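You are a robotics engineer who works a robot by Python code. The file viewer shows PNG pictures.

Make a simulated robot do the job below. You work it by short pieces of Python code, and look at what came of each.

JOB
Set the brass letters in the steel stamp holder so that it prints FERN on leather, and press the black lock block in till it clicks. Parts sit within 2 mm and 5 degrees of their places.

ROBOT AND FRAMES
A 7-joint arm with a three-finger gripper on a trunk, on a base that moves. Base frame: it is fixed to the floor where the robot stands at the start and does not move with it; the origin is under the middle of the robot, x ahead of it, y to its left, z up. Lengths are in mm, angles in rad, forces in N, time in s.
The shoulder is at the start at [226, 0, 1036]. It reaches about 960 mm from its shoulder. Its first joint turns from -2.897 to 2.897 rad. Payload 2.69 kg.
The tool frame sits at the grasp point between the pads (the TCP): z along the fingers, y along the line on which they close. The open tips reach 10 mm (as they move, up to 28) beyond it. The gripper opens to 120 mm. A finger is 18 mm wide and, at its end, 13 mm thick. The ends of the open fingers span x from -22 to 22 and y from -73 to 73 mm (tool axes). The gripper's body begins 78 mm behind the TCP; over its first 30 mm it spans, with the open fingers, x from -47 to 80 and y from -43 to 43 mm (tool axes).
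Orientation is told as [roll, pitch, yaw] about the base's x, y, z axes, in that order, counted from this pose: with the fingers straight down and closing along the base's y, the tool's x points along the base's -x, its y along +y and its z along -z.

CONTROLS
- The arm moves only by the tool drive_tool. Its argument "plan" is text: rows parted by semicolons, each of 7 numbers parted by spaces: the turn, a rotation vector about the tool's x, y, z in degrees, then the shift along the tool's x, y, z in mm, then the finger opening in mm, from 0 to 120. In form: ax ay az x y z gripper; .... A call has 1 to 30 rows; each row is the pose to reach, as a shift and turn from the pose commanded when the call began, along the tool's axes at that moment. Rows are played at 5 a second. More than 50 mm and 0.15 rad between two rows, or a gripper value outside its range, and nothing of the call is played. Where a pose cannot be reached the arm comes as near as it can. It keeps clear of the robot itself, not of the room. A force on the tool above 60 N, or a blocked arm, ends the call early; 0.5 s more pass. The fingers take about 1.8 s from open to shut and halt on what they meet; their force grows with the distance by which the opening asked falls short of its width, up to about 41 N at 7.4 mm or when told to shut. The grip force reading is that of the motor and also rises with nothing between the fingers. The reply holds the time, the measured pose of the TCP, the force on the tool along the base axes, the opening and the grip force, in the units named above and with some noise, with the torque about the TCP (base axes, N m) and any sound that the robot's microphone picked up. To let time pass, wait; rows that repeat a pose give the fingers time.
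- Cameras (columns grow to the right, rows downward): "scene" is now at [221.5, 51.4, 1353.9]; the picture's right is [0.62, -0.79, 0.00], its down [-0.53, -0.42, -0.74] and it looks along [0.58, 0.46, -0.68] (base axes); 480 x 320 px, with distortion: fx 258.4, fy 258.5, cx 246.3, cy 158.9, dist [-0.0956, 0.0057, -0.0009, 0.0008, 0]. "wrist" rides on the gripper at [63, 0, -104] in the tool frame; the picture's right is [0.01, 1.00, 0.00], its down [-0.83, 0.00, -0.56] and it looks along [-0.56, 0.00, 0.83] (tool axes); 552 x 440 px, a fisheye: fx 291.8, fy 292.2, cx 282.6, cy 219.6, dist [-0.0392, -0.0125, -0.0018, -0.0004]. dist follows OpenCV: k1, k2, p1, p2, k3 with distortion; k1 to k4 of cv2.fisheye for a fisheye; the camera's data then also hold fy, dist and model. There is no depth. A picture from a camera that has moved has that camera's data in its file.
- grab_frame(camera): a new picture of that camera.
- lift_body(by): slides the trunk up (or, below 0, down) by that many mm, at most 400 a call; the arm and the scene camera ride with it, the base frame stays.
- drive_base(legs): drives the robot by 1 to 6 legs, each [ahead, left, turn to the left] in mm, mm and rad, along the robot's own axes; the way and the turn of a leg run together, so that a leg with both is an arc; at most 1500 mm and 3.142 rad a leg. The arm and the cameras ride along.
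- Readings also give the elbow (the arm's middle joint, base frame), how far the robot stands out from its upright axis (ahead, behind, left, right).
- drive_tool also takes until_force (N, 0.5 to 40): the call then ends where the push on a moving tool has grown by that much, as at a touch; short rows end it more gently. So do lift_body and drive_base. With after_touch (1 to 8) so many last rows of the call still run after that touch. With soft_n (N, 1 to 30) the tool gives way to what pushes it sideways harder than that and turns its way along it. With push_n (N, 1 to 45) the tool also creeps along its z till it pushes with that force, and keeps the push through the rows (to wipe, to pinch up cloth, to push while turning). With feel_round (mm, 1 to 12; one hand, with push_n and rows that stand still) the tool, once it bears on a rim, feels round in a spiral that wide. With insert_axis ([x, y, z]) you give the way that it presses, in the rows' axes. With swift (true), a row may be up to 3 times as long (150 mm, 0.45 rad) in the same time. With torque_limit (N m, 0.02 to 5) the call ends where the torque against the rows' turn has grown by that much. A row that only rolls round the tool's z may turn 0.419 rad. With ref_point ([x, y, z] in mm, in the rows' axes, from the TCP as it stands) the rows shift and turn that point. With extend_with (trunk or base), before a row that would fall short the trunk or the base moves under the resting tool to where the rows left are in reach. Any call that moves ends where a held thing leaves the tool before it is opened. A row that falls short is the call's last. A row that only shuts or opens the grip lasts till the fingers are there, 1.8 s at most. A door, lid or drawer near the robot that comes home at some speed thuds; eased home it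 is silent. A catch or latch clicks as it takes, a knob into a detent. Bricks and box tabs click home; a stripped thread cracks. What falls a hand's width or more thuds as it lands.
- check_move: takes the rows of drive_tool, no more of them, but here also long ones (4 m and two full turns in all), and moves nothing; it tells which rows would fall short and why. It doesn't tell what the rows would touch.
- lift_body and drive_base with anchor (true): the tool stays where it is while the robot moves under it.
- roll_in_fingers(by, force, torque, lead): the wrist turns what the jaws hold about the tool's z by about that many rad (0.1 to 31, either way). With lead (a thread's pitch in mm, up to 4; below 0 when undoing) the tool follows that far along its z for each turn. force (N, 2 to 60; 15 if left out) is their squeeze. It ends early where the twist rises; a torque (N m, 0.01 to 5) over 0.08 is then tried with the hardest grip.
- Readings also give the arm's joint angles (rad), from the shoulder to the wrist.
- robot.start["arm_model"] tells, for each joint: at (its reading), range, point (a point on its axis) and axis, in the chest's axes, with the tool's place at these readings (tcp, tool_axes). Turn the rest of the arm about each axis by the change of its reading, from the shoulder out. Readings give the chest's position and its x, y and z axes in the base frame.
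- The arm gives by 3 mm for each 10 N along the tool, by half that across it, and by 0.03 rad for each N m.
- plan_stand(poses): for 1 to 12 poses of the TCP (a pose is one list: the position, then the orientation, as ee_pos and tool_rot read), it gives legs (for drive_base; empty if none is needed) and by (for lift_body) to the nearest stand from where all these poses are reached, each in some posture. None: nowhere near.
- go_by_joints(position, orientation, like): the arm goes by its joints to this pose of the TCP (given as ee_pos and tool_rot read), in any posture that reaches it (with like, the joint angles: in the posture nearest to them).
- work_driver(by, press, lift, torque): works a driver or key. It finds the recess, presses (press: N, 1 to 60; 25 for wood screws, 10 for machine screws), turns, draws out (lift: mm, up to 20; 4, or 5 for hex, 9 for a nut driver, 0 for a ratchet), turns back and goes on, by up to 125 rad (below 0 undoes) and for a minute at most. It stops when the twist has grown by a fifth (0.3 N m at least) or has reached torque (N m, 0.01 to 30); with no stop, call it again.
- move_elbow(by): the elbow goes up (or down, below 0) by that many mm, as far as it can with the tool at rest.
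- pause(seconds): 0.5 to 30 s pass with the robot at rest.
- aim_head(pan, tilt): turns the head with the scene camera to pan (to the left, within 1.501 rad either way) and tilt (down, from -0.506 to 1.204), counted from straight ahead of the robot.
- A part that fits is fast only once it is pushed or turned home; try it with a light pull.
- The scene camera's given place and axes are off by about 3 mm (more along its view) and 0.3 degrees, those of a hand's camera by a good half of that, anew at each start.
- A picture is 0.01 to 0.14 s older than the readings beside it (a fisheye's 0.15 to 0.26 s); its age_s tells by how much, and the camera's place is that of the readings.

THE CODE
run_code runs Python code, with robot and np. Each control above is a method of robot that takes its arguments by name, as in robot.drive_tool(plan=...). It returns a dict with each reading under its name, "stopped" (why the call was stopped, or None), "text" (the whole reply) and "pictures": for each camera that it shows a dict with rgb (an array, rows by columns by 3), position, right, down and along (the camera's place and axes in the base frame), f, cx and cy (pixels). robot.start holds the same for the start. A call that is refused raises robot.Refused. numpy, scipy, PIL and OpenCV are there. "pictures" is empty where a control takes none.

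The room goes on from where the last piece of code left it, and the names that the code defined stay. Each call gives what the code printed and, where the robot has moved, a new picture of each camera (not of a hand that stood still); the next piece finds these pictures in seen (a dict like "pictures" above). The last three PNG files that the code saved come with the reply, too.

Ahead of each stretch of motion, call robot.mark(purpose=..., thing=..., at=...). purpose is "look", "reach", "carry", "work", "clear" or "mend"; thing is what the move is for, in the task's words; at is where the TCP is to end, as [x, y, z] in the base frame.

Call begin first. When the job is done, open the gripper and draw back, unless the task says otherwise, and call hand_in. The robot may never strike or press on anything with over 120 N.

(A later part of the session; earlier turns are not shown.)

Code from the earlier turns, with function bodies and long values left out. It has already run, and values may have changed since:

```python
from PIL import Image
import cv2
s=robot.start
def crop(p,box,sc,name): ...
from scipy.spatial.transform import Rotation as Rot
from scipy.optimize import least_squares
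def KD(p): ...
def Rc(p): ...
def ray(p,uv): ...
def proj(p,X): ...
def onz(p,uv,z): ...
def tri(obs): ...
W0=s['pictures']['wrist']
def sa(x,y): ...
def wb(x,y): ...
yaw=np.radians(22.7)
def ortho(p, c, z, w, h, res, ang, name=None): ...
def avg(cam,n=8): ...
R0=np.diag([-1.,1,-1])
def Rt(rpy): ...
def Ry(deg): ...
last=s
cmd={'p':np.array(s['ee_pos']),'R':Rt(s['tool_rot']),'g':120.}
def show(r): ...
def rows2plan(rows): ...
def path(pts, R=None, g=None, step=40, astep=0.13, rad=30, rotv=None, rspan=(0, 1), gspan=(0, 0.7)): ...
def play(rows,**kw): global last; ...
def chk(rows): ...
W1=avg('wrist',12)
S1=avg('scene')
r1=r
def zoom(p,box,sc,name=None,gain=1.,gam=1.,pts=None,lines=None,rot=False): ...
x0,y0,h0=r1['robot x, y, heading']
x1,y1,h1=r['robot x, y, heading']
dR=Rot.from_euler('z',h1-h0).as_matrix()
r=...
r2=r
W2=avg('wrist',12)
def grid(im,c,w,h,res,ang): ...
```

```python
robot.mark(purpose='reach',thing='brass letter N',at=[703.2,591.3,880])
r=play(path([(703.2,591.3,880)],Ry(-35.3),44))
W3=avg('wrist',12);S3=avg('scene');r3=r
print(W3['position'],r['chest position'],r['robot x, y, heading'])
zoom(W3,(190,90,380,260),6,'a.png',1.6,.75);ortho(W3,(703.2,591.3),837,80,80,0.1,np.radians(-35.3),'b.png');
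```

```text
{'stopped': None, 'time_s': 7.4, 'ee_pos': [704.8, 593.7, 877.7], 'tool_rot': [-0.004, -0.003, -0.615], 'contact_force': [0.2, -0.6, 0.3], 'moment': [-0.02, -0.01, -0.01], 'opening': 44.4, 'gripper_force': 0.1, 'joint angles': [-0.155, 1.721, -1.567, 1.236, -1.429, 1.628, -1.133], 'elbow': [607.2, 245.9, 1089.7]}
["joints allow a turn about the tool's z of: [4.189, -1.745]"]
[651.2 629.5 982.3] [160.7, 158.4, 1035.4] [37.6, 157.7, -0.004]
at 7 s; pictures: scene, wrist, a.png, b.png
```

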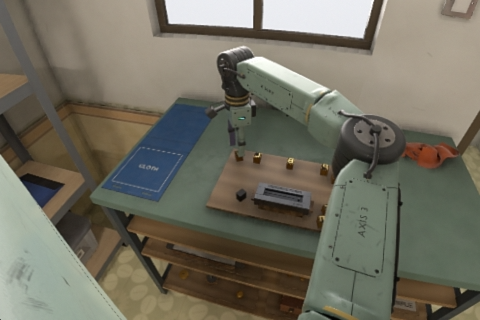

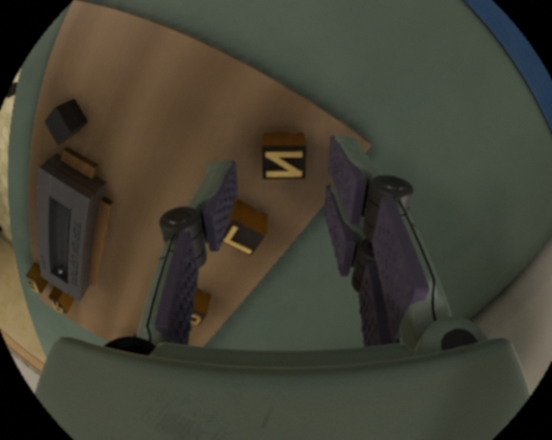

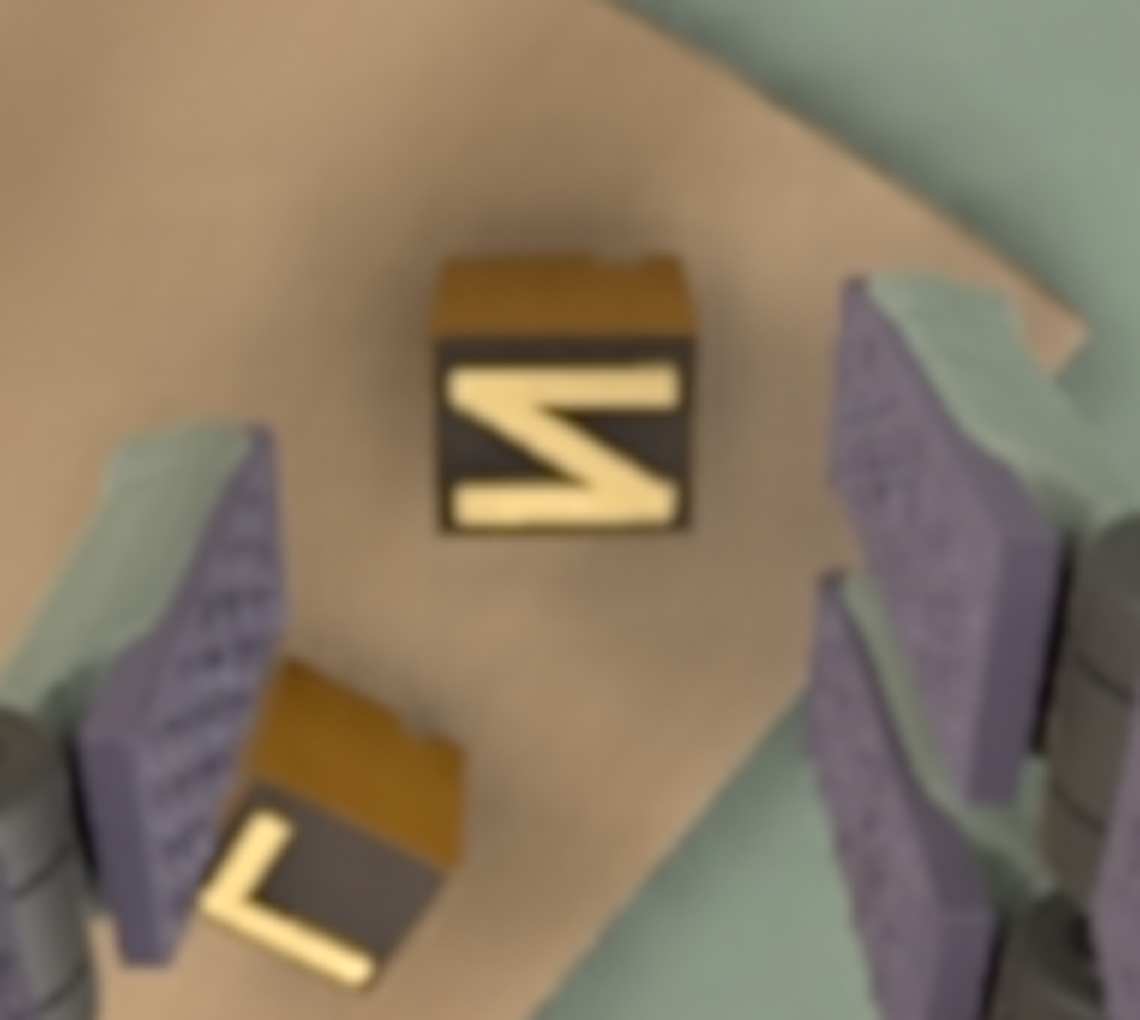

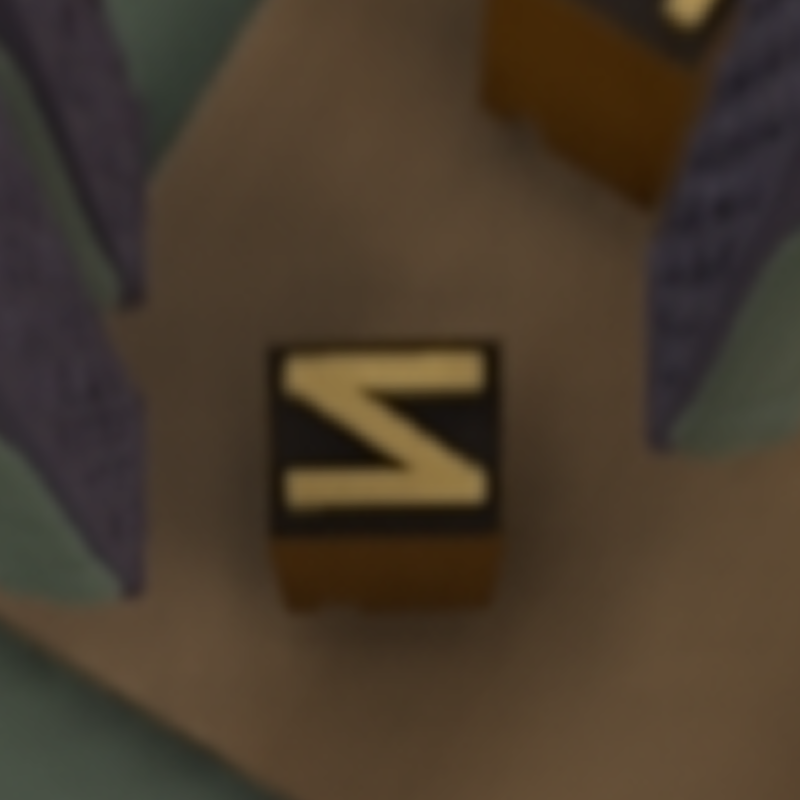

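```python
g=robot.grab_frame(camera='wrist');print(g['text'],[k for k in g])
def zp(box,sc,x,y):return np.array([box[0]+(x+.5)/sc-.5,box[1]+(y+.5)/sc-.5])
A=lambda x,y:zp((190,90),6,x,y);B=lambda x,y:zp((250,110),8,x,y)
for n,a,b in[('N bl',(433,337),(962,215)),('N tl',(697,333),(1065,420)),('N tr',(690,531),(892,520)),('N br',(440,535),(778,312)),('N foot bl',(444,258),(898,137)),('board',(1090,330),(1100,675))]:
    print(n,*tri([(W3,A(*a)),(W2,B(*b))]))
# fingers in nominal tool frame
Tc=dict(W3);Tc['position']=np.array([63,0,-104.])
for r_,W in((s,W0),(r1,W1),(r2,W2),(r3,W3)):
    R=Rt(r_['tool_rot']);print(R.T@(W['position']-r_['ee_pos']),np.round(R.T@Rc(W),4).T.ravel()*100)
for k in('right','down','along'):Tc[k]=Rt(s['tool_rot']).T@W0[k]
def ony(p,uv,y):
    d=ray(p,uv);return p['position']+d*(y-p['position'][1])/d[1]
print(ony(Tc,A(272,425),-22.2),ony(Tc,A(285,635),-22.2),ony(Tc,A(845,278),22.2),ony(Tc,A(828,490),22.2),ony(Tc,A(818,575),22.2))
print(ony(Tc,A(135,745),-22.2),ony(Tc,A(170,965),-22.2),ony(Tc,A(1010,540),22.2),ony(Tc,A(970,800),22.2),ony(Tc,A(945,910),22.2))
zoom(W3,(15,85,135,325),5,'a.png',2,.8);zoom(W2,(80,140,500,310),3,'b.png',1.6,.8);
```

```text
taken ['stopped', 'text', 'taken', 'pictures']
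N bl [688.75 589.22 830.46] [array([0.8, 0.9]), array([ 0.3, -0.8])]
N tl [702.29 609.15 829.7 ] [array([0.6, 0.6]), array([ 0.2, -0.6])]
N tr [718.35 597.84 831.31] [array([0.6, 0.7]), array([ 0.1, -0.7])]
N br [704.84 577.86 831.17] [array([0.3, 0.4]), array([ 0.1, -0.4])]
N foot bl [688.16 589.05 806.46] [array([0.7, 0.8]), array([ 0.3, -0.8])]
board [733.11 642.65 805.21] [array([0.1, 0.1]), array([ 0. , -0.1])]
[  64.09   -1.36 -104.26] [  0.36 100.     0.07 -83.15   0.34 -55.55 -55.55   0.14  83.15]
[  64.76   -2.55 -103.61] [  0.48 100.     0.02 -83.21   0.42 -55.46 -55.46   0.25  83.21]
[  63.91   -0.97 -103.54] [  0.76 100.     0.26 -83.01   0.77 -55.75 -55.75   0.21  83.02]
[  64.12   -2.1  -104.79] [  0.55 100.    -0.07 -83.17   0.42 -55.52 -55.52   0.36  83.17]
[ 12.05 -22.2   21.87] [ -5.9  -22.2   20.36] [23.28 22.2  25.3 ] [ 4.74 22.2  26.03] [-3.89 22.2  27.57]
[ 14.29 -22.2  -27.89] [ -0.73 -22.2  -27.9 ] [ 26.76  22.2  -28.48] [ 11.17  22.2  -28.2 ] [  2.67  22.2  -26.85]
at 7 s; pictures: a.png, b.png
```

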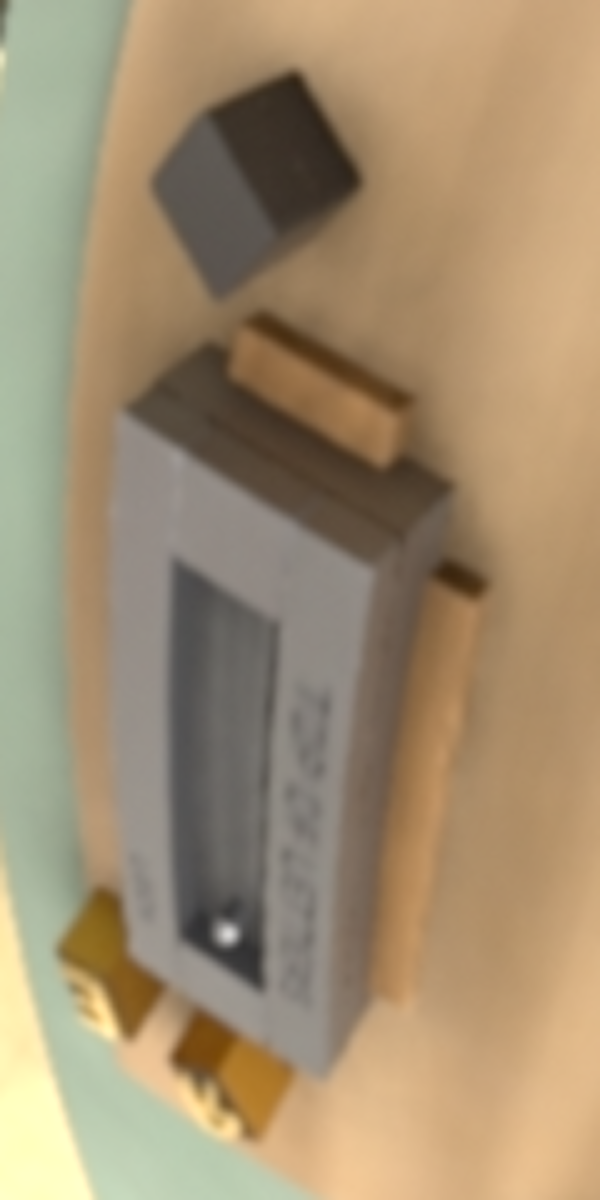

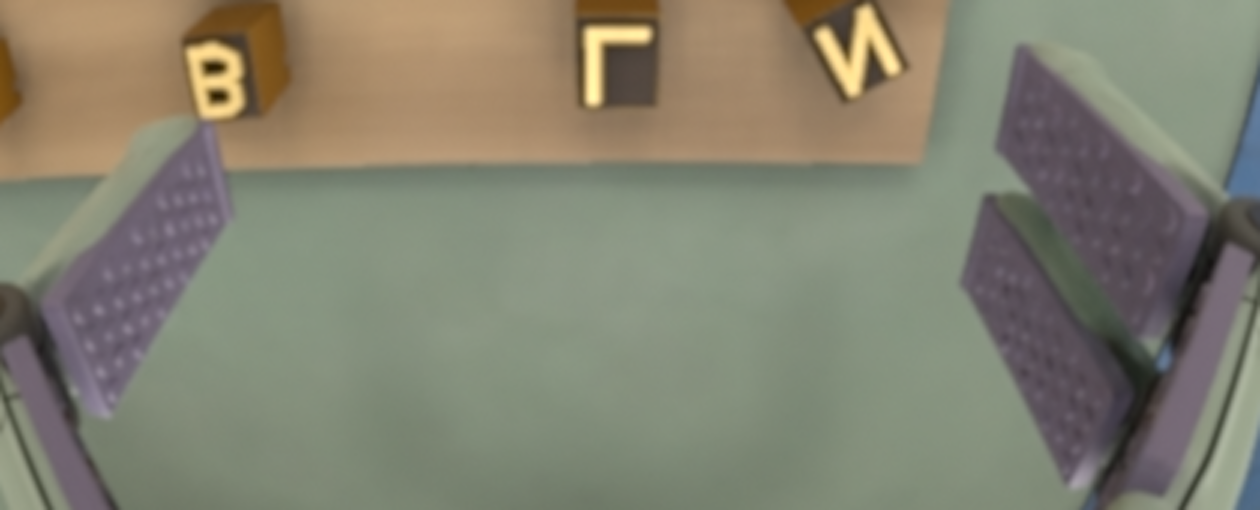

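```python
A1=lambda x,y:zp((210,40),5,x,y);A3=lambda x,y:zp((15,85),5,x,y);C1=lambda x,y:zp((190,115),10,x,y)
nn=np.array([np.cos(yaw),np.sin(yaw),0]);tt=np.array([-np.sin(yaw),np.cos(yaw),0])
for n,a,b,c in[('NL',(1097,203),(120,410),(287,492)),('FL',(1052,552),(375,568),(348,372)),('FR',(95,535),(325,1078),(795,452)),('NR',(70,142),(130,955),(757,580)),
 ('sNL',(967,286),(174,556),(368,466)),('sFL',(950,447),(281,622),(392,412)),('sFR',(228,424),(264,995),(717,472)),('sNR',(222,250),(179,940),(703,525)),
 ('floorNL',(940,288),(186,625),None),('floorFR',(236,400),(255,935),None),('ball',(301,332),(226,930),None),('blk top',(1340,297),(212,108),None),('blk top',(1273,397),(277,232),None),('blk top',(1212,332),(220,300),None),('blk top',(1283,230),(150,183),None)]:
    X,e=tri([(W1,A1(*a)),(W3,A3(*b))]+([(S1,C1(*c))] if 0 else []));print(n,X,round(X@nn,1),round(X@tt,1),e)
zoom(S3,(225,165,335,235),10,'a.png',1.2,.8);zoom(W2,(20,0,270,70),5,'b.png',2,.8);
```

```text
NL [591.51 451.1  836.15] 719.8 187.9 [array([ 2.2, -2.4]), array([2. , 2.2])]
FL [642.3  472.48 835.76] 774.9 188.0 [array([ 1.4, -2. ]), array([1.6, 2.1])]
FR [696.58 343.15 837.3 ] 775.0 47.8 [array([ 1.7, -3.9]), array([1.5, 2.4])]
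NR [645.58 321.58 838.18] 719.7 47.5 [array([ 2.1, -3.9]), array([1.5, 2.1])]
sNL [613.66 438.65 836.55] 735.4 167.9 [array([ 2.1, -2.6]), array([1.9, 2.3])]
sFL [635.8  448.25 836.31] 759.5 168.2 [array([ 1.9, -2.7]), array([1.9, 2.5])]
sFR [674.86 354.74 837.72] 759.5 66.8 [array([ 1.9, -3.9]), array([1.6, 2.4])]
sNR [653.08 345.31 837.61] 735.7 66.5 [array([ 1.9, -3.5]), array([1.5, 2.1])]
floorNL [619.33 433.19 839.87] 738.5 160.6 [array([-0.5,  0.8]), array([-0.5, -0.6])]
floorFR [669.8  355.07 829.45] 754.9 69.1 [array([ 4.4, -8.3]), array([3.4, 5.4])]
ball [660.26 359.09 834.63] 747.7 76.5 [array([ 1.9, -3.5]), array([1.5, 2.2])]
blk top [577.36 500.89 832.04] 725.9 239.3 [array([ 1.7, -1.5]), array([1.7, 1.9])]
blk top [599.36 497.41 832.76] 744.9 227.6 [array([ 1.9, -2. ]), array([2.1, 2.5])]
blk top [597.09 480.86 832.89] 736.4 213.2 [array([ 2. , -2.1]), array([2. , 2.3])]
blk top [574.94 484.03 833.3 ] 717.2 224.7 [array([ 2. , -1.8]), array([2. , 2.1])]
at 7 s; pictures: a.png, b.png
```

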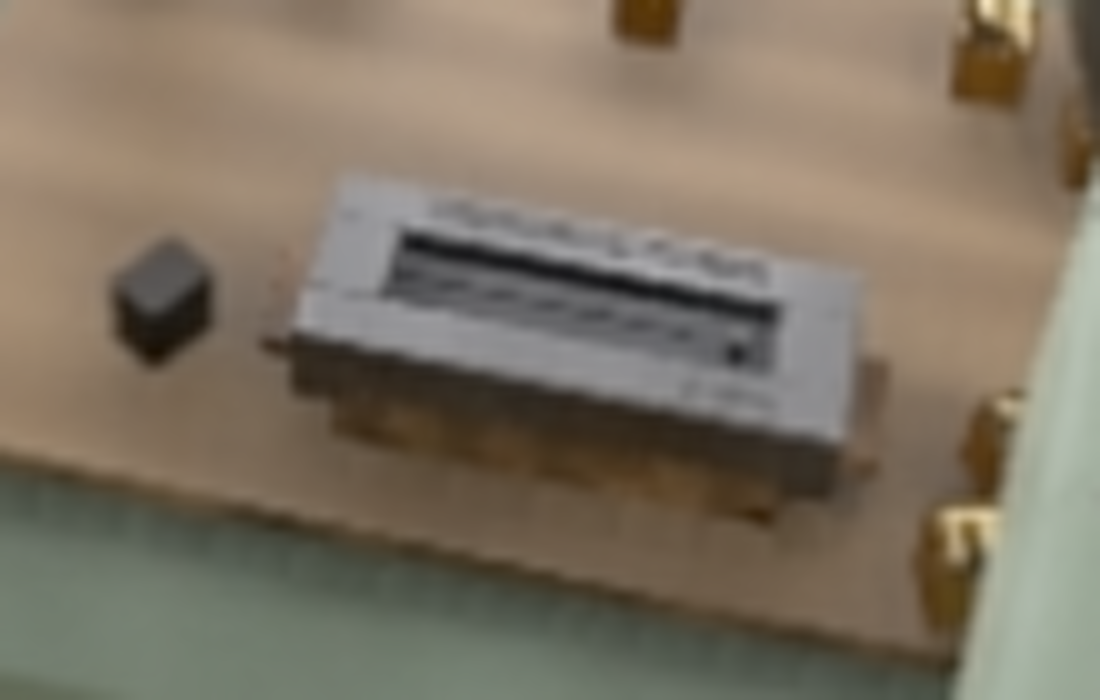

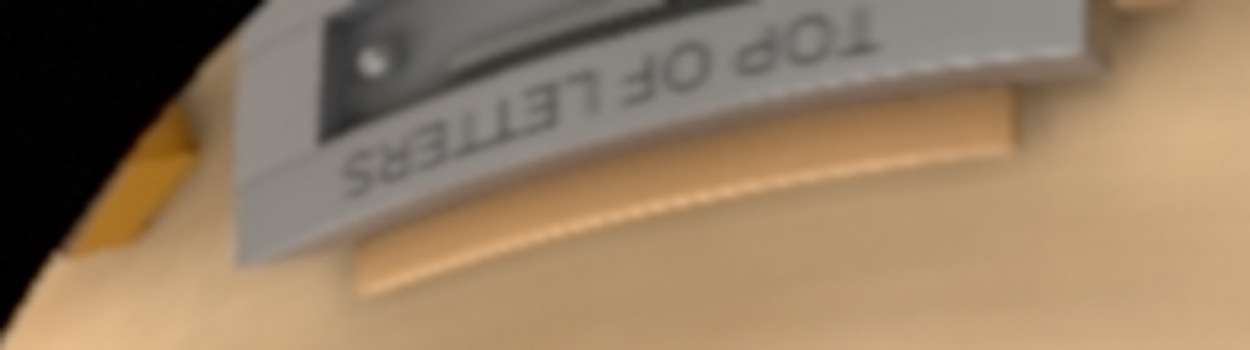

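```python
from scipy.ndimage import map_coordinates,gaussian_filter
Rtc0=np.array([[0.0054,1,0.0007],[-0.8314,0.0049,-0.5557],[-0.5557,0.0024,0.8314]]).T
u_,_,v_=np.linalg.svd(Rtc0);Rtc0=u_@v_
def setpose(p,pos,R):
    q=dict(p);q['position']=np.array(pos,float);q['right'],q['down'],q['along']=R.T;return q
B2=lambda x,y:zp((80,140),3,x,y)
def fobs(x):
    z2,Lp,hw,dy=x[6:10]
    o=[]
    for h,z,F,P in((59.95+dy,10,B2,[(214,122),(235,213),(65,318),(110,415),(1017,45),(995,150),(984,197),(960,285),(1185,215),(1147,335),None,(1070,487)]),
                  (22.2+dy,z2,A,[(272,425),(285,635),(135,745),(170,965),(845,278),(828,490),(818,575),None,(1010,540),(970,800),(945,910),None])):
        X=[(hw,-h,z),(-hw,-h,z),(hw,-h,z-Lp),(-hw,-h,z-Lp),(13+hw,h,z),(13-hw,h,z),(-13+hw,h,z),(-13-hw,h,z),(13+hw,h,z-Lp),(13-hw,h,z-Lp),(-13+hw,h,z-Lp),(-13-hw,h,z-Lp)]
        o+=[(a,F(*b)) for a,b in zip(X,P) if b]
    return o
def fres(x):
    c=setpose(W3,np.array([63,0,-104])+x[:3],Rot.from_rotvec(x[3:6]).as_matrix()@Rtc0)
    return np.r_[np.concatenate([proj(c,a)-b for a,b in fobs(x)])/.7,x[:3]/2,x[3:6]/.004]
f=least_squares(fres,[0,0,0,0,0,0,27,55,9,0],loss='soft_l1');print(f.x[:3],f.x[3:6]*1000,f.x[6:],f.fun*.7)
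def edgepts(p,a,b,n=12,w=2.5,m=.12):
    X=np.linspace(a,b,101)[np.round(np.linspace(m,1-m,n)*100).astype(int)]; fr=np.round(np.linspace(m,1-m,n)*100)/100
    uv=proj(p,X);d=proj(p,X+(np.array(b)-a)*.01)-uv;d/=np.linalg.norm(d,axis=1)[:,None];N=np.c_[-d[:,1],d[:,0]]
    ss=np.arange(-w,w+.01,.1);out=[]
    for i in range(n):
        def samp(o): 
            q=uv[i]+(ss+o)[:,None]*N[i]
            return np.mean([[map_coordinates(p['spl'][c],[(q+k*d[i])[:,1],(q+k*d[i])[:,0]],order=3,prefilter=False,mode='nearest') for c in range(3)] for k in(-1,0,1)],0)
        gr=np.linalg.norm(samp(.5)-samp(-.5),axis=0);j=gr.argmax()
        if 0<j<len(ss)-1: out.append((fr[i],uv[i]+ss[j]*N[i],N[i],gr[j]))
    return out
from scipy.ndimage import spline_filter
def prep(p):
    if 'spl' not in p: p['spl']=[spline_filter(p['f32'][...,c].astype(float)) for c in range(3)]
    return p
def efit(views,x0,prior=None,ws=(3,2,1.5),gmin=2.5):
    # views: list of (camera, func x-> list of segments)
    x=np.array(x0,float)
    for w in ws:
        M=[]
        for p,fn in views:
            prep(p);M.append([[e for e in edgepts(p,a,b,w=w) if e[3]>gmin] for a,b in fn(x)])
        def res(x,det=False):
            o=[]
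            for (p,fn),m in zip(views,M):
                for (a,b),E in zip(fn(x),m):
                    if E:
                        fr=np.array([e[0] for e in E]);uv=proj(p,a+fr[:,None]*(b-a))
                        o.append(np.sum((uv-[e[1] for e in E])*[e[2] for e in E],1)/.3)
                    else:o.append(np.zeros(0))
            if det:return [(len(e),round(float(e.mean()*.3),2)) if len(e) else None for e in o]
            if prior:o.append(np.array(prior(x),float))
            return np.concatenate(o)
        x=least_squares(res,x,loss='soft_l1').x
    return x,res(x,True)
def rect(cx,cy,z,ang,a,b):
    # corners: (-,-),(-,+),(+,+),(+,-) along u(ang) and v
    u=np.array([np.cos(np.radians(ang)),np.sin(np.radians(ang)),0]);v=np.array([-u[1],u[0],0]);c=np.array([cx,cy,z])
    return [c-a/2*u-b/2*v,c-a/2*u+b/2*v,c+a/2*u+b/2*v,c+a/2*u-b/2*v]
loop=lambda C:[(C[i],C[(i+1)%4]) for i in range(4)]
fn=lambda x:loop(rect(x[0],x[1],830.5,x[2],x[3],x[4]))+loop(rect(x[0],x[1],x[5],x[2],x[3],x[4]))[:1]
x,e=efit([(W3,fn)],[703.5,593.5,-34.5,20,24,806]);print(x,e);xN=x
zoom(W3,(250,120,320,190),12,'a.png',1.6,.75,lines=fn(x));
```

```text
[-1.99 -0.67 -2.21] [-5.35 19.1   0.3 ] [29.17 49.28  8.5   2.13] [-0.39 -0.28 -0.61  0.26 -0.05 -2.69  0.29  1.27 -0.29  0.58  0.42 -1.49  0.36 -0.88  1.19 -1.95  0.19 -0.24 -2.69  1.16 -0.18  0.51 -1.46  1.29
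 -1.4  -3.63  1.49 -0.69  1.25  0.41  2.1   1.44  2.57 -1.99  2.9  -0.24 -1.9   0.35 -1.26 -0.15 -0.28  1.47 -0.69 -0.24 -0.77 -0.94  3.34  0.05]
[702.63 593.6  -34.67  19.05  24.23 804.27] [(12, 0.0), (12, 0.0), (12, -0.01), (11, -0.0), (12, -0.12)]
at 7 s; pictures: a.png
```

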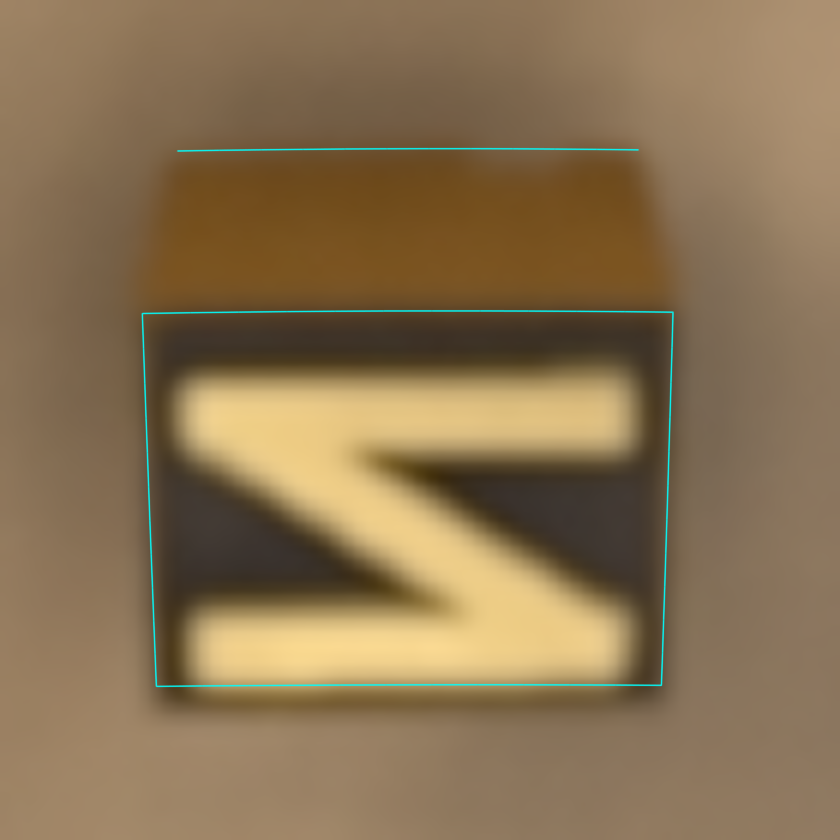

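```python
ptc=np.array([63,0.4,-104.])
def tcp(W):
    R=Rc(W)@Rtc0.T; return W['position']-R@ptc,R
def rpy(R): return Rot.from_matrix(R@R0.T).as_euler('xyz',degrees=True)
p,R=tcp(W3);print(p,rpy(R))
tgt=np.array([703.05,593.3,847.]);d=tgt-p;print(d)
robot.mark(purpose='reach',thing='brass letter N',at=list(tgt))
Rn=Ry(-35.3+(-34.7-rpy(R)[2]))
rows=path([cmd['p']+d],Rn,step=12);rows.append((rows[-1][0],Rn,17))
r=play(rows);r4=r
W4=avg('wrist',12);p,R=tcp(W4);print(p,rpy(R),cmd['p'])
zoom(W4,(200,100,370,270),6,'a.png',1.6,.75);
```

```text
[702.48 592.46 878.45] [ -0.15  -0.14 -35.23]
[  0.57   0.84 -31.45]
{'stopped': None, 'time_s': 9.7, 'ee_pos': [704.8, 593.1, 848.3], 'tool_rot': [0.001, -0.004, -0.605], 'contact_force': [-0.2, 0.3, 0.5], 'moment': [0.0, -0.02, 0.01], 'opening': 24.0, 'gripper_force': 32.1, 'joint angles': [-0.147, 1.682, -1.595, 1.26, -1.461, 1.583, -1.131], 'elbow': [607.1, 244.9, 1075.5]}
["joints allow a turn about the tool's z of: [4.189, -1.745]"]
[703.23 591.99 848.67] [  0.14  -0.25 -34.78] [703.77 592.14 848.55]
at 10 s; pictures: scene, wrist, a.png
```

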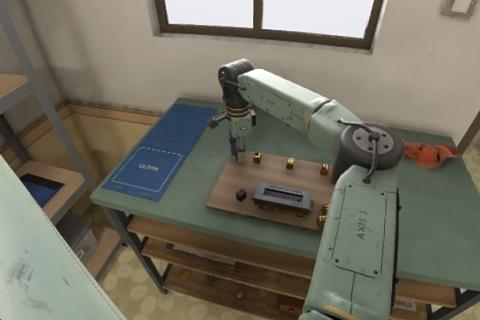

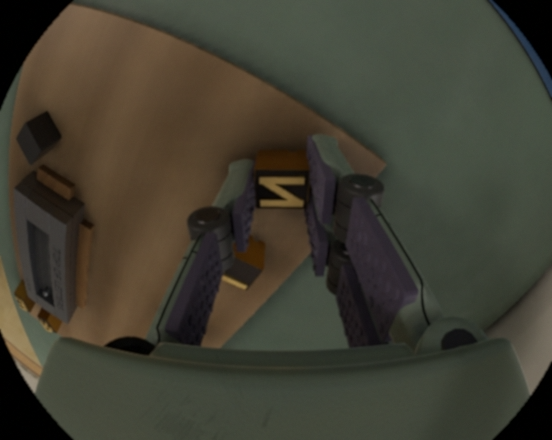

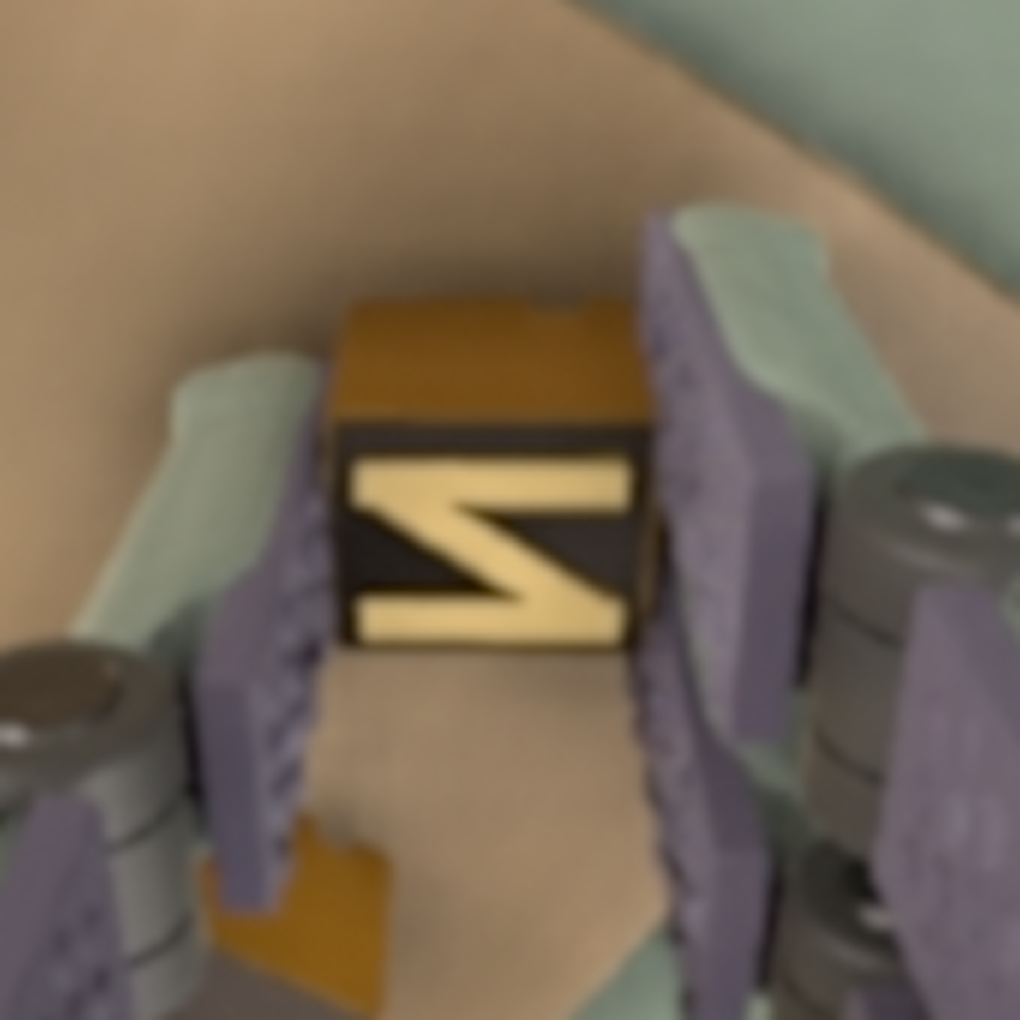

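```python
C=onz(W3,[A3(174,556),A3(281,622),A3(264,995),A3(179,940)],834);print(C,C@nn,C@tt)
left=(C[0]+C[1])/2;hov=left-15*tt;hov[2]=887;print(hov)
robot.mark(purpose='carry',thing='brass letter N',at=list(hov))
p0=cmd['p']
r=play(path([p0+[0,0,55],hov+[0,0,16],hov],Ry(-67.3),rad=28,rspan=(.1,.92),step=35));r5=r
W5=avg('wrist',12);S5=avg('scene');p,R=tcp(W5);print(p,rpy(R),cmd['p'])
zoom(W5,(190,80,380,330),5,'a.png',1.9,.8);
```

```text
[[610.38 435.31 834.  ]
 [633.06 445.7  834.  ]
 [672.46 349.41 834.  ]
 [650.46 339.34 834.  ]] [731.09 756.02 755.21 731.03] [166.04 166.88  62.83  62.04]
[627.51 426.67 887.  ]
{'stopped': 'stopped in row 6: the held thing left the tool; the commanded pose is now the measured one', 'time_s': 11.2, 'ee_pos': [674.0, 527.2, 902.6], 'tool_rot': [-0.001, 0.001, -0.882], 'contact_force': [1.5, 0.7, -0.8], 'moment': [-0.03, 0.01, -0.01], 'opening': 17.2, 'gripper_force': 0.0, 'joint angles': [0.059, 1.775, -1.515, 1.55, -1.367, 1.628, -0.757], 'elbow': [613.3, 173.3, 1111.1]}
["joints allow a turn about the tool's z of: [3.84, -2.269]", 'stopped in row 6: the held thing left the tool; the commanded pose is now the measured one']
[672.   526.56 903.08] [ -0.01   0.02 -50.77] [627.51 426.67 887.  ]
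at 11 s; pictures: scene, wrist, a.png
```

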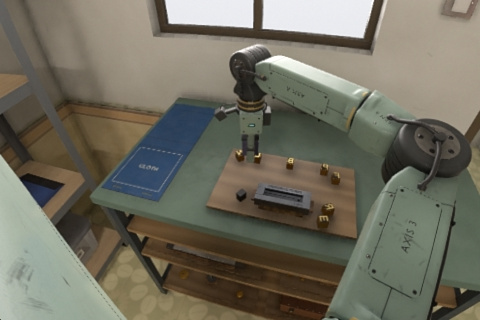

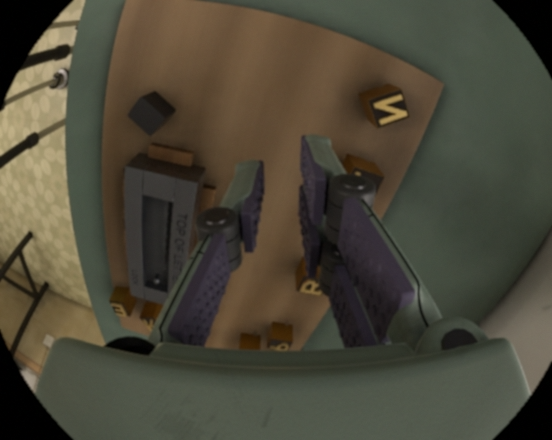

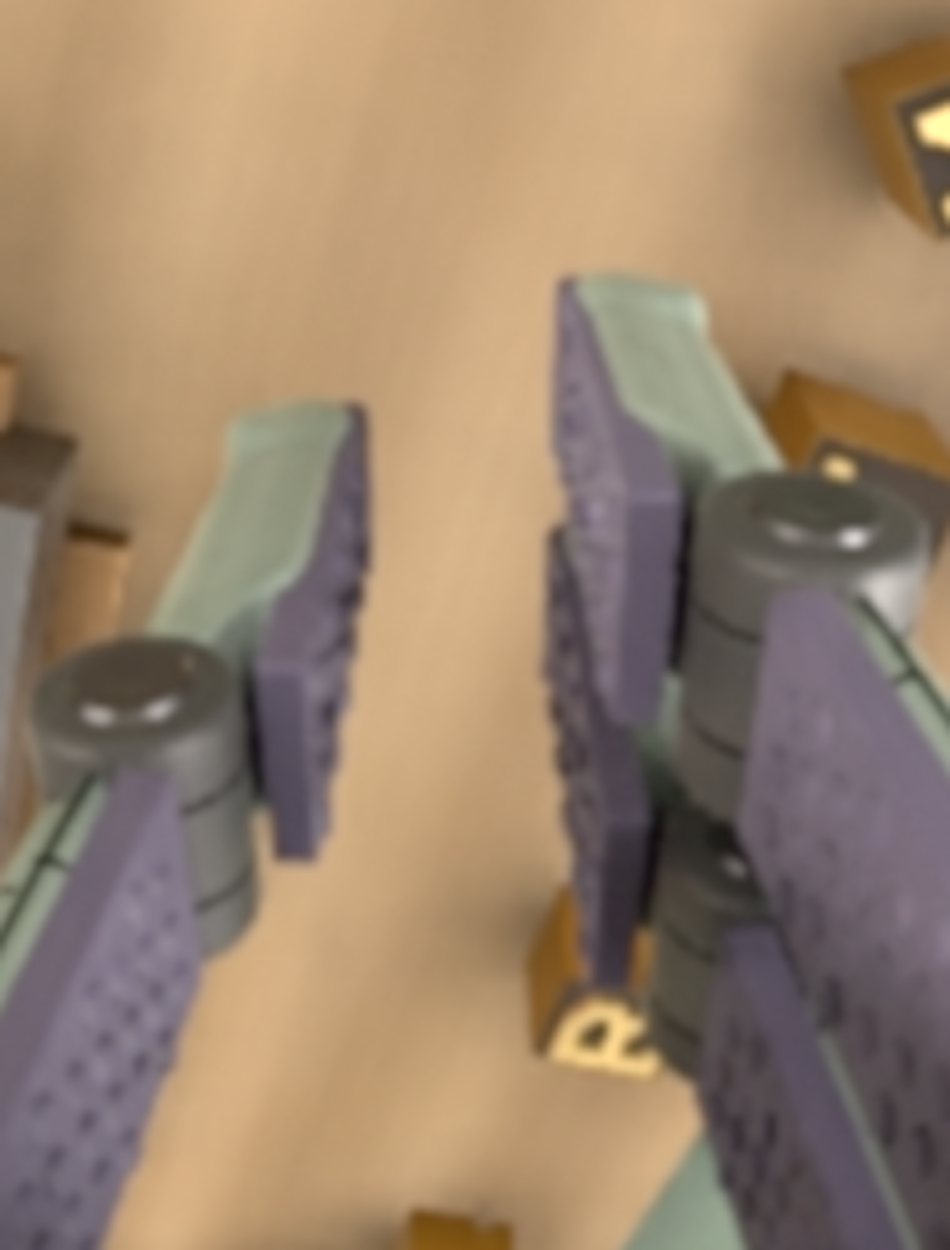

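```python
print(r5['text'])
cmd['p'],cmd['R']=tcp(W5)
a=ortho(W5,(703.2,591.3),830.5,110,110,0.18,np.radians(-35.3));b=ortho(W3,(703.2,591.3),830.5,110,110,0.18,np.radians(-35.3))
Image.fromarray(np.hstack([a,b])).save('a.png')
Image.fromarray(np.hstack([zoom(S3,(210,110,280,180),8),zoom(S5,(210,110,280,180),8)])).save('b.png')
fn=lambda x:(lambda T,B_:[(T[0],T[1]),(B_[0],B_[1]),(T[0],T[3]),(T[1],T[2])])(rect(x[0],x[1],x[3],x[2],20,24),rect(x[0],x[1],x[4],x[2],20,24))
x,e=efit([(W4,fn)],[703.5,592.5,-34.5,831.5,806]);print(x,e)
zoom(W4,(240,125,330,225),10,'c.png',1.6,.75,lines=fn(x));
```

```text
time_s: 11.2
ee_pos: [674.0, 527.2, 902.6]
tool_rot: [-0.001, 0.001, -0.882]
contact_force: [1.5, 0.7, -0.8]
moment: [-0.03, 0.01, -0.01]
opening: 17.2
gripper_force: 0.0
joint angles: [0.059, 1.775, -1.515, 1.55, -1.367, 1.628, -0.757]
elbow: [613.3, 173.3, 1111.1]
joints allow a turn about the tool's z of: [3.84, -2.269]
trunk travel left (down, up): [-612.0, 1.0]
robot x, y, heading: [37.6, 157.8, -0.004]
stands out: [688.0, 306.0, 445.0, 306.0]
chest position: [160.7, 158.7, 1035.4]
chest axes: [[1.0, -0.0017, 0.0], [0.0017, 1.0, -0.0003], [0.0, 0.0003, 1.0]]
head pan, tilt: [0.665, 0.742]
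stopped in row 6: the held thing left the tool; the commanded pose is now the measured one
[702.61 592.53 -35.44 835.55 808.7 ] [(12, 0.01), (9, 0.01), (12, 0.04), (11, 0.14)]
at 11 s; pictures: a.png, b.png, c.png
```

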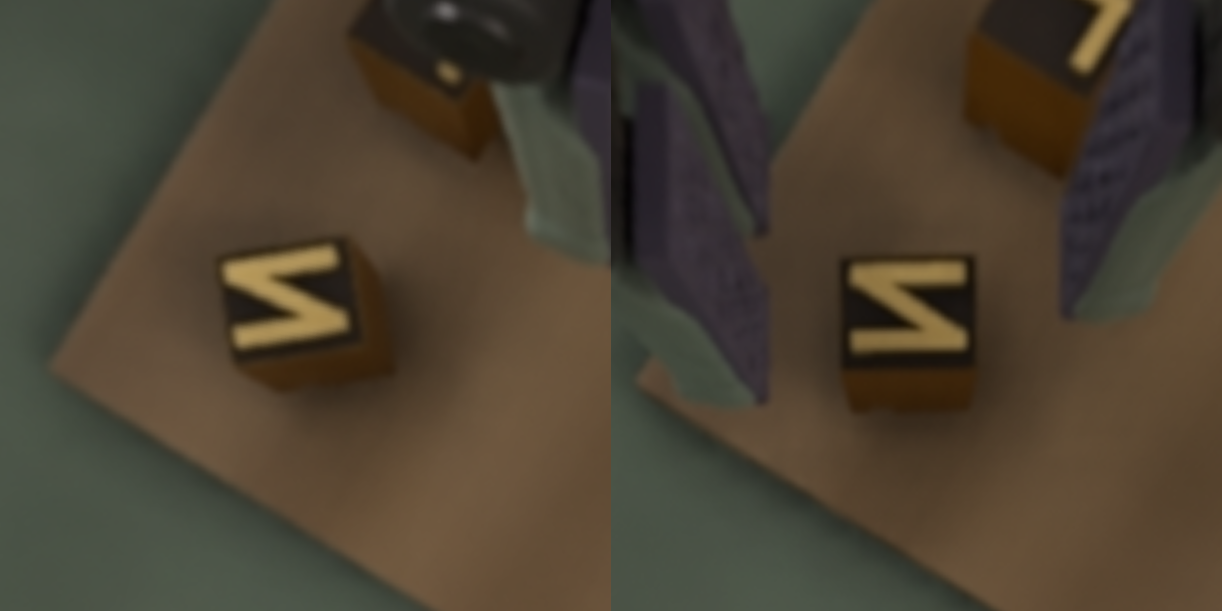

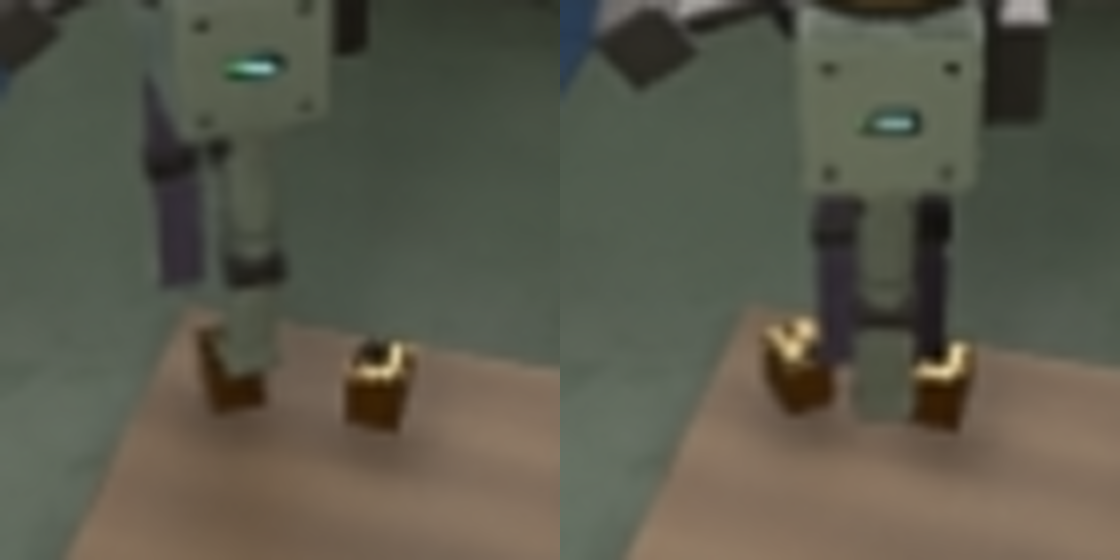

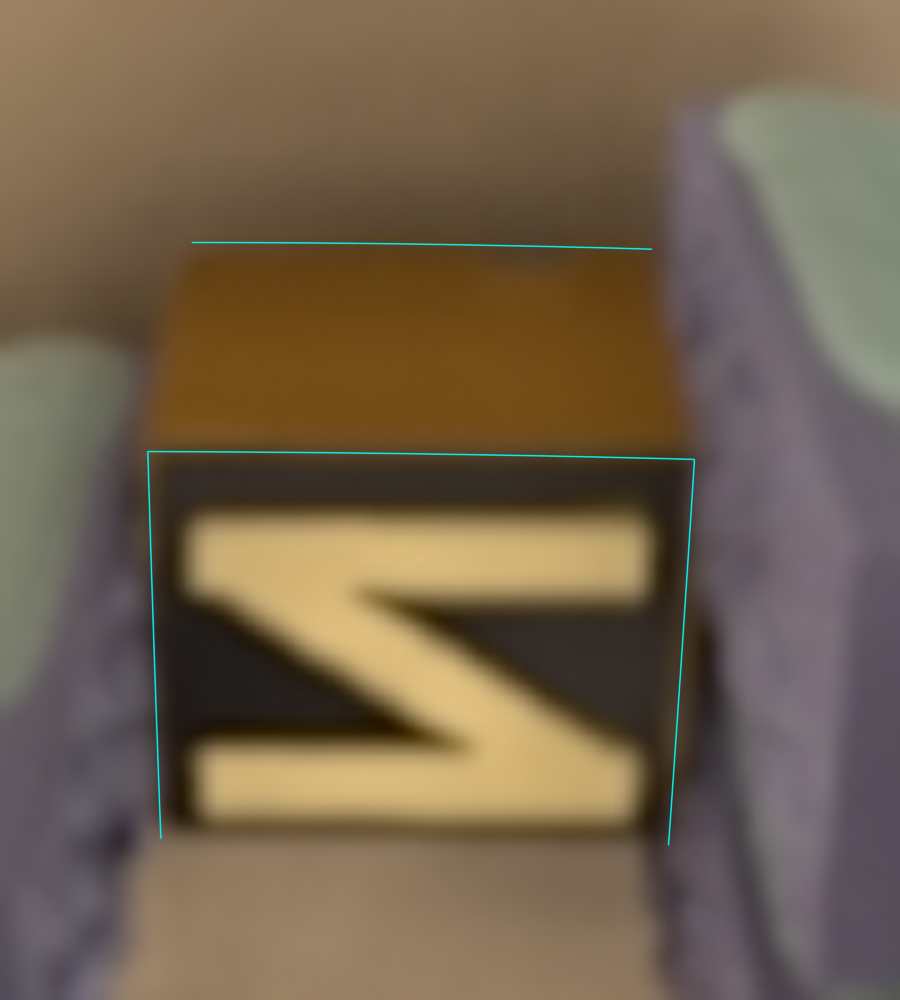

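```python
def opt(c,z,w,h,res,ang,uv):
    n=np.array([np.cos(ang),np.sin(ang),0]);r=np.array([np.sin(ang),-np.cos(ang),0]);W=int(w/res);H=int(h/res)
    return np.array([c[0],c[1],z])+(uv[0]-W/2)*res*r+(H/2-uv[1])*res*n
c=onz(W5,proj(W5,opt((703.2,591.3),830.5,110,110,.18,np.radians(-35.3),(291,300))),836);print(c)
cmd['p']=(np.array(r5['ee_pos'])+[-1.3,-.6,0]+tcp(W5)[0])/2;cmd['R']=Ry(-50.65)
def play(rows,**kw):
    global last
    r=robot.drive_tool(plan=rows2plan(rows),**kw); last=r
    cmd['p'],cmd['R'],cmd['g']=np.array(rows[-1][0],float),rows[-1][1],rows[-1][2]
    if r['stopped']: cmd['p']=np.array(r['ee_pos'])+[-1.3,-.6,0]
    show(r); return r
robot.mark(purpose='mend',thing='brass letter N',at=[c[0],c[1],848])
r=play(path([(c[0],c[1],895),(c[0],c[1],874)],Ry(-25),44,step=30,rad=18));r6=r
W6=avg('wrist',12);p,R=tcp(W6);print(p,rpy(R),cmd['p'])
fn=lambda x:(lambda T,B_:[(T[0],T[1]),(B_[0],B_[1]),(T[0],T[3]),(T[1],T[2]),(T[0],B_[0]),(T[1],B_[1])])(rect(x[0],x[1],x[3],x[2],20,24),rect(x[0],x[1],x[4],x[2],20,24))
fnL=fn
x,e=efit([(W3,fn)],[701.5,594.5,-34.5,835,809]);print('W3',x,e)
x,e=efit([(W6,fn)],[c[0],c[1],-25,835,809],ws=(4,2,1.5));print(x,e)
zoom(W6,(240,115,330,215),10,'c.png',1.6,.75,lines=fn(x));
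```

```text
[703.24 592.32 836.  ]
{'stopped': None, 'time_s': 12.7, 'ee_pos': [704.8, 593.0, 875.1], 'tool_rot': [-0.001, 0.002, -0.435], 'contact_force': [0.7, 0.8, -0.6], 'moment': [-0.03, 0.01, -0.01], 'opening': 44.5, 'gripper_force': 0.0, 'joint angles': [-0.15, 1.714, -1.564, 1.243, -1.436, 1.625, -1.311], 'elbow': [610.1, 245.5, 1087.8]}
["joints allow a turn about the tool's z of: [4.363, -1.571]"]
[703.25 591.55 876.1 ] [ -0.09   0.   -25.01] [703.24 592.32 874.  ]
W3 [701.96 594.03 -34.54 833.92 808.53] [(12, -0.1), (12, -0.11), (12, 0.37), (12, -0.21), (12, 0.47), (12, -0.24)]
[704.22 591.59 -25.68 835.53 810.27] [(12, -0.15), (12, -0.19), (12, 0.39), (12, -0.33), (12, 0.42), (12, -0.33)]
at 13 s; pictures: scene, wrist, c.png
```

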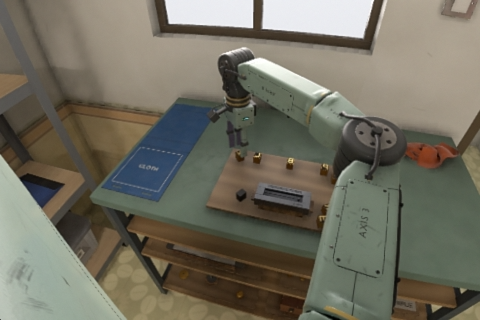

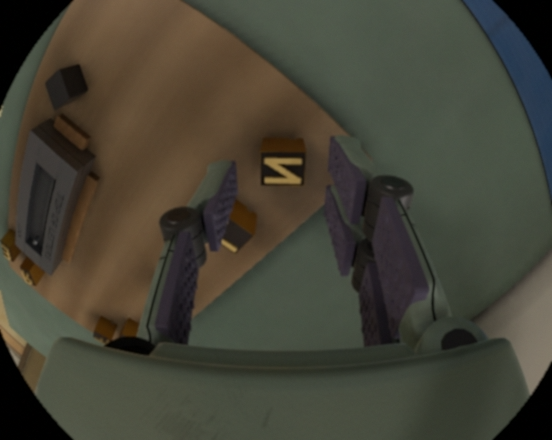

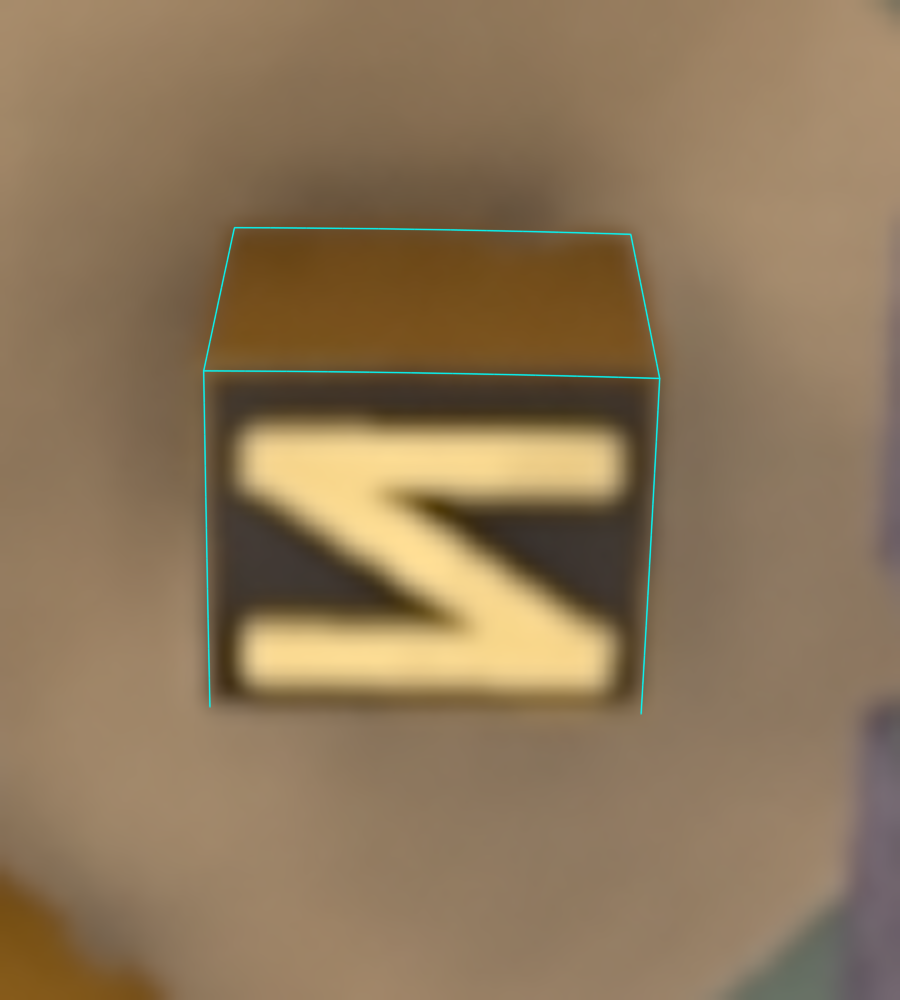

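```python
d=np.array([x[0]-.2,x[1],848.6])-p;print(d)
Rn=Ry(-25.6)
q=cmd['p']+d
rows=path([q],Rn,step=12);rows+=[(q,Rn,0),(q,Rn,0),(q+[0,0,2],Rn,0),(q+[0,0,5],Rn,0),(q+[0,0,8],Rn,0)]
r=play(rows);r7=r
W7=avg('wrist',12);p,R=tcp(W7);print(p,rpy(R),cmd['p'])
Image.fromarray(np.hstack([zoom(W4,(220,120,350,270),5,None,1.6,.75),zoom(W7,(220,120,350,270),5,None,1.6,.75)])).save('a.png')
```

```text
[  0.77   0.04 -27.5 ]
{'stopped': None, 'time_s': 16.0, 'ee_pos': [705.0, 593.8, 854.0], 'tool_rot': [-0.002, -0.001, -0.445], 'contact_force': [0.1, -0.1, -1.1], 'moment': [0.0, -0.01, 0.03], 'opening': 24.1, 'gripper_force': 40.7, 'joint angles': [-0.15, 1.689, -1.583, 1.25, -1.454, 1.597, -1.299], 'elbow': [608.6, 243.9, 1075.5]}
["joints allow a turn about the tool's z of: [4.363, -1.571]"]
[704.08 592.04 855.19] [ -0.1    0.01 -25.52] [704.02 592.36 854.5 ]
at 16 s; pictures: scene, wrist, a.png
```

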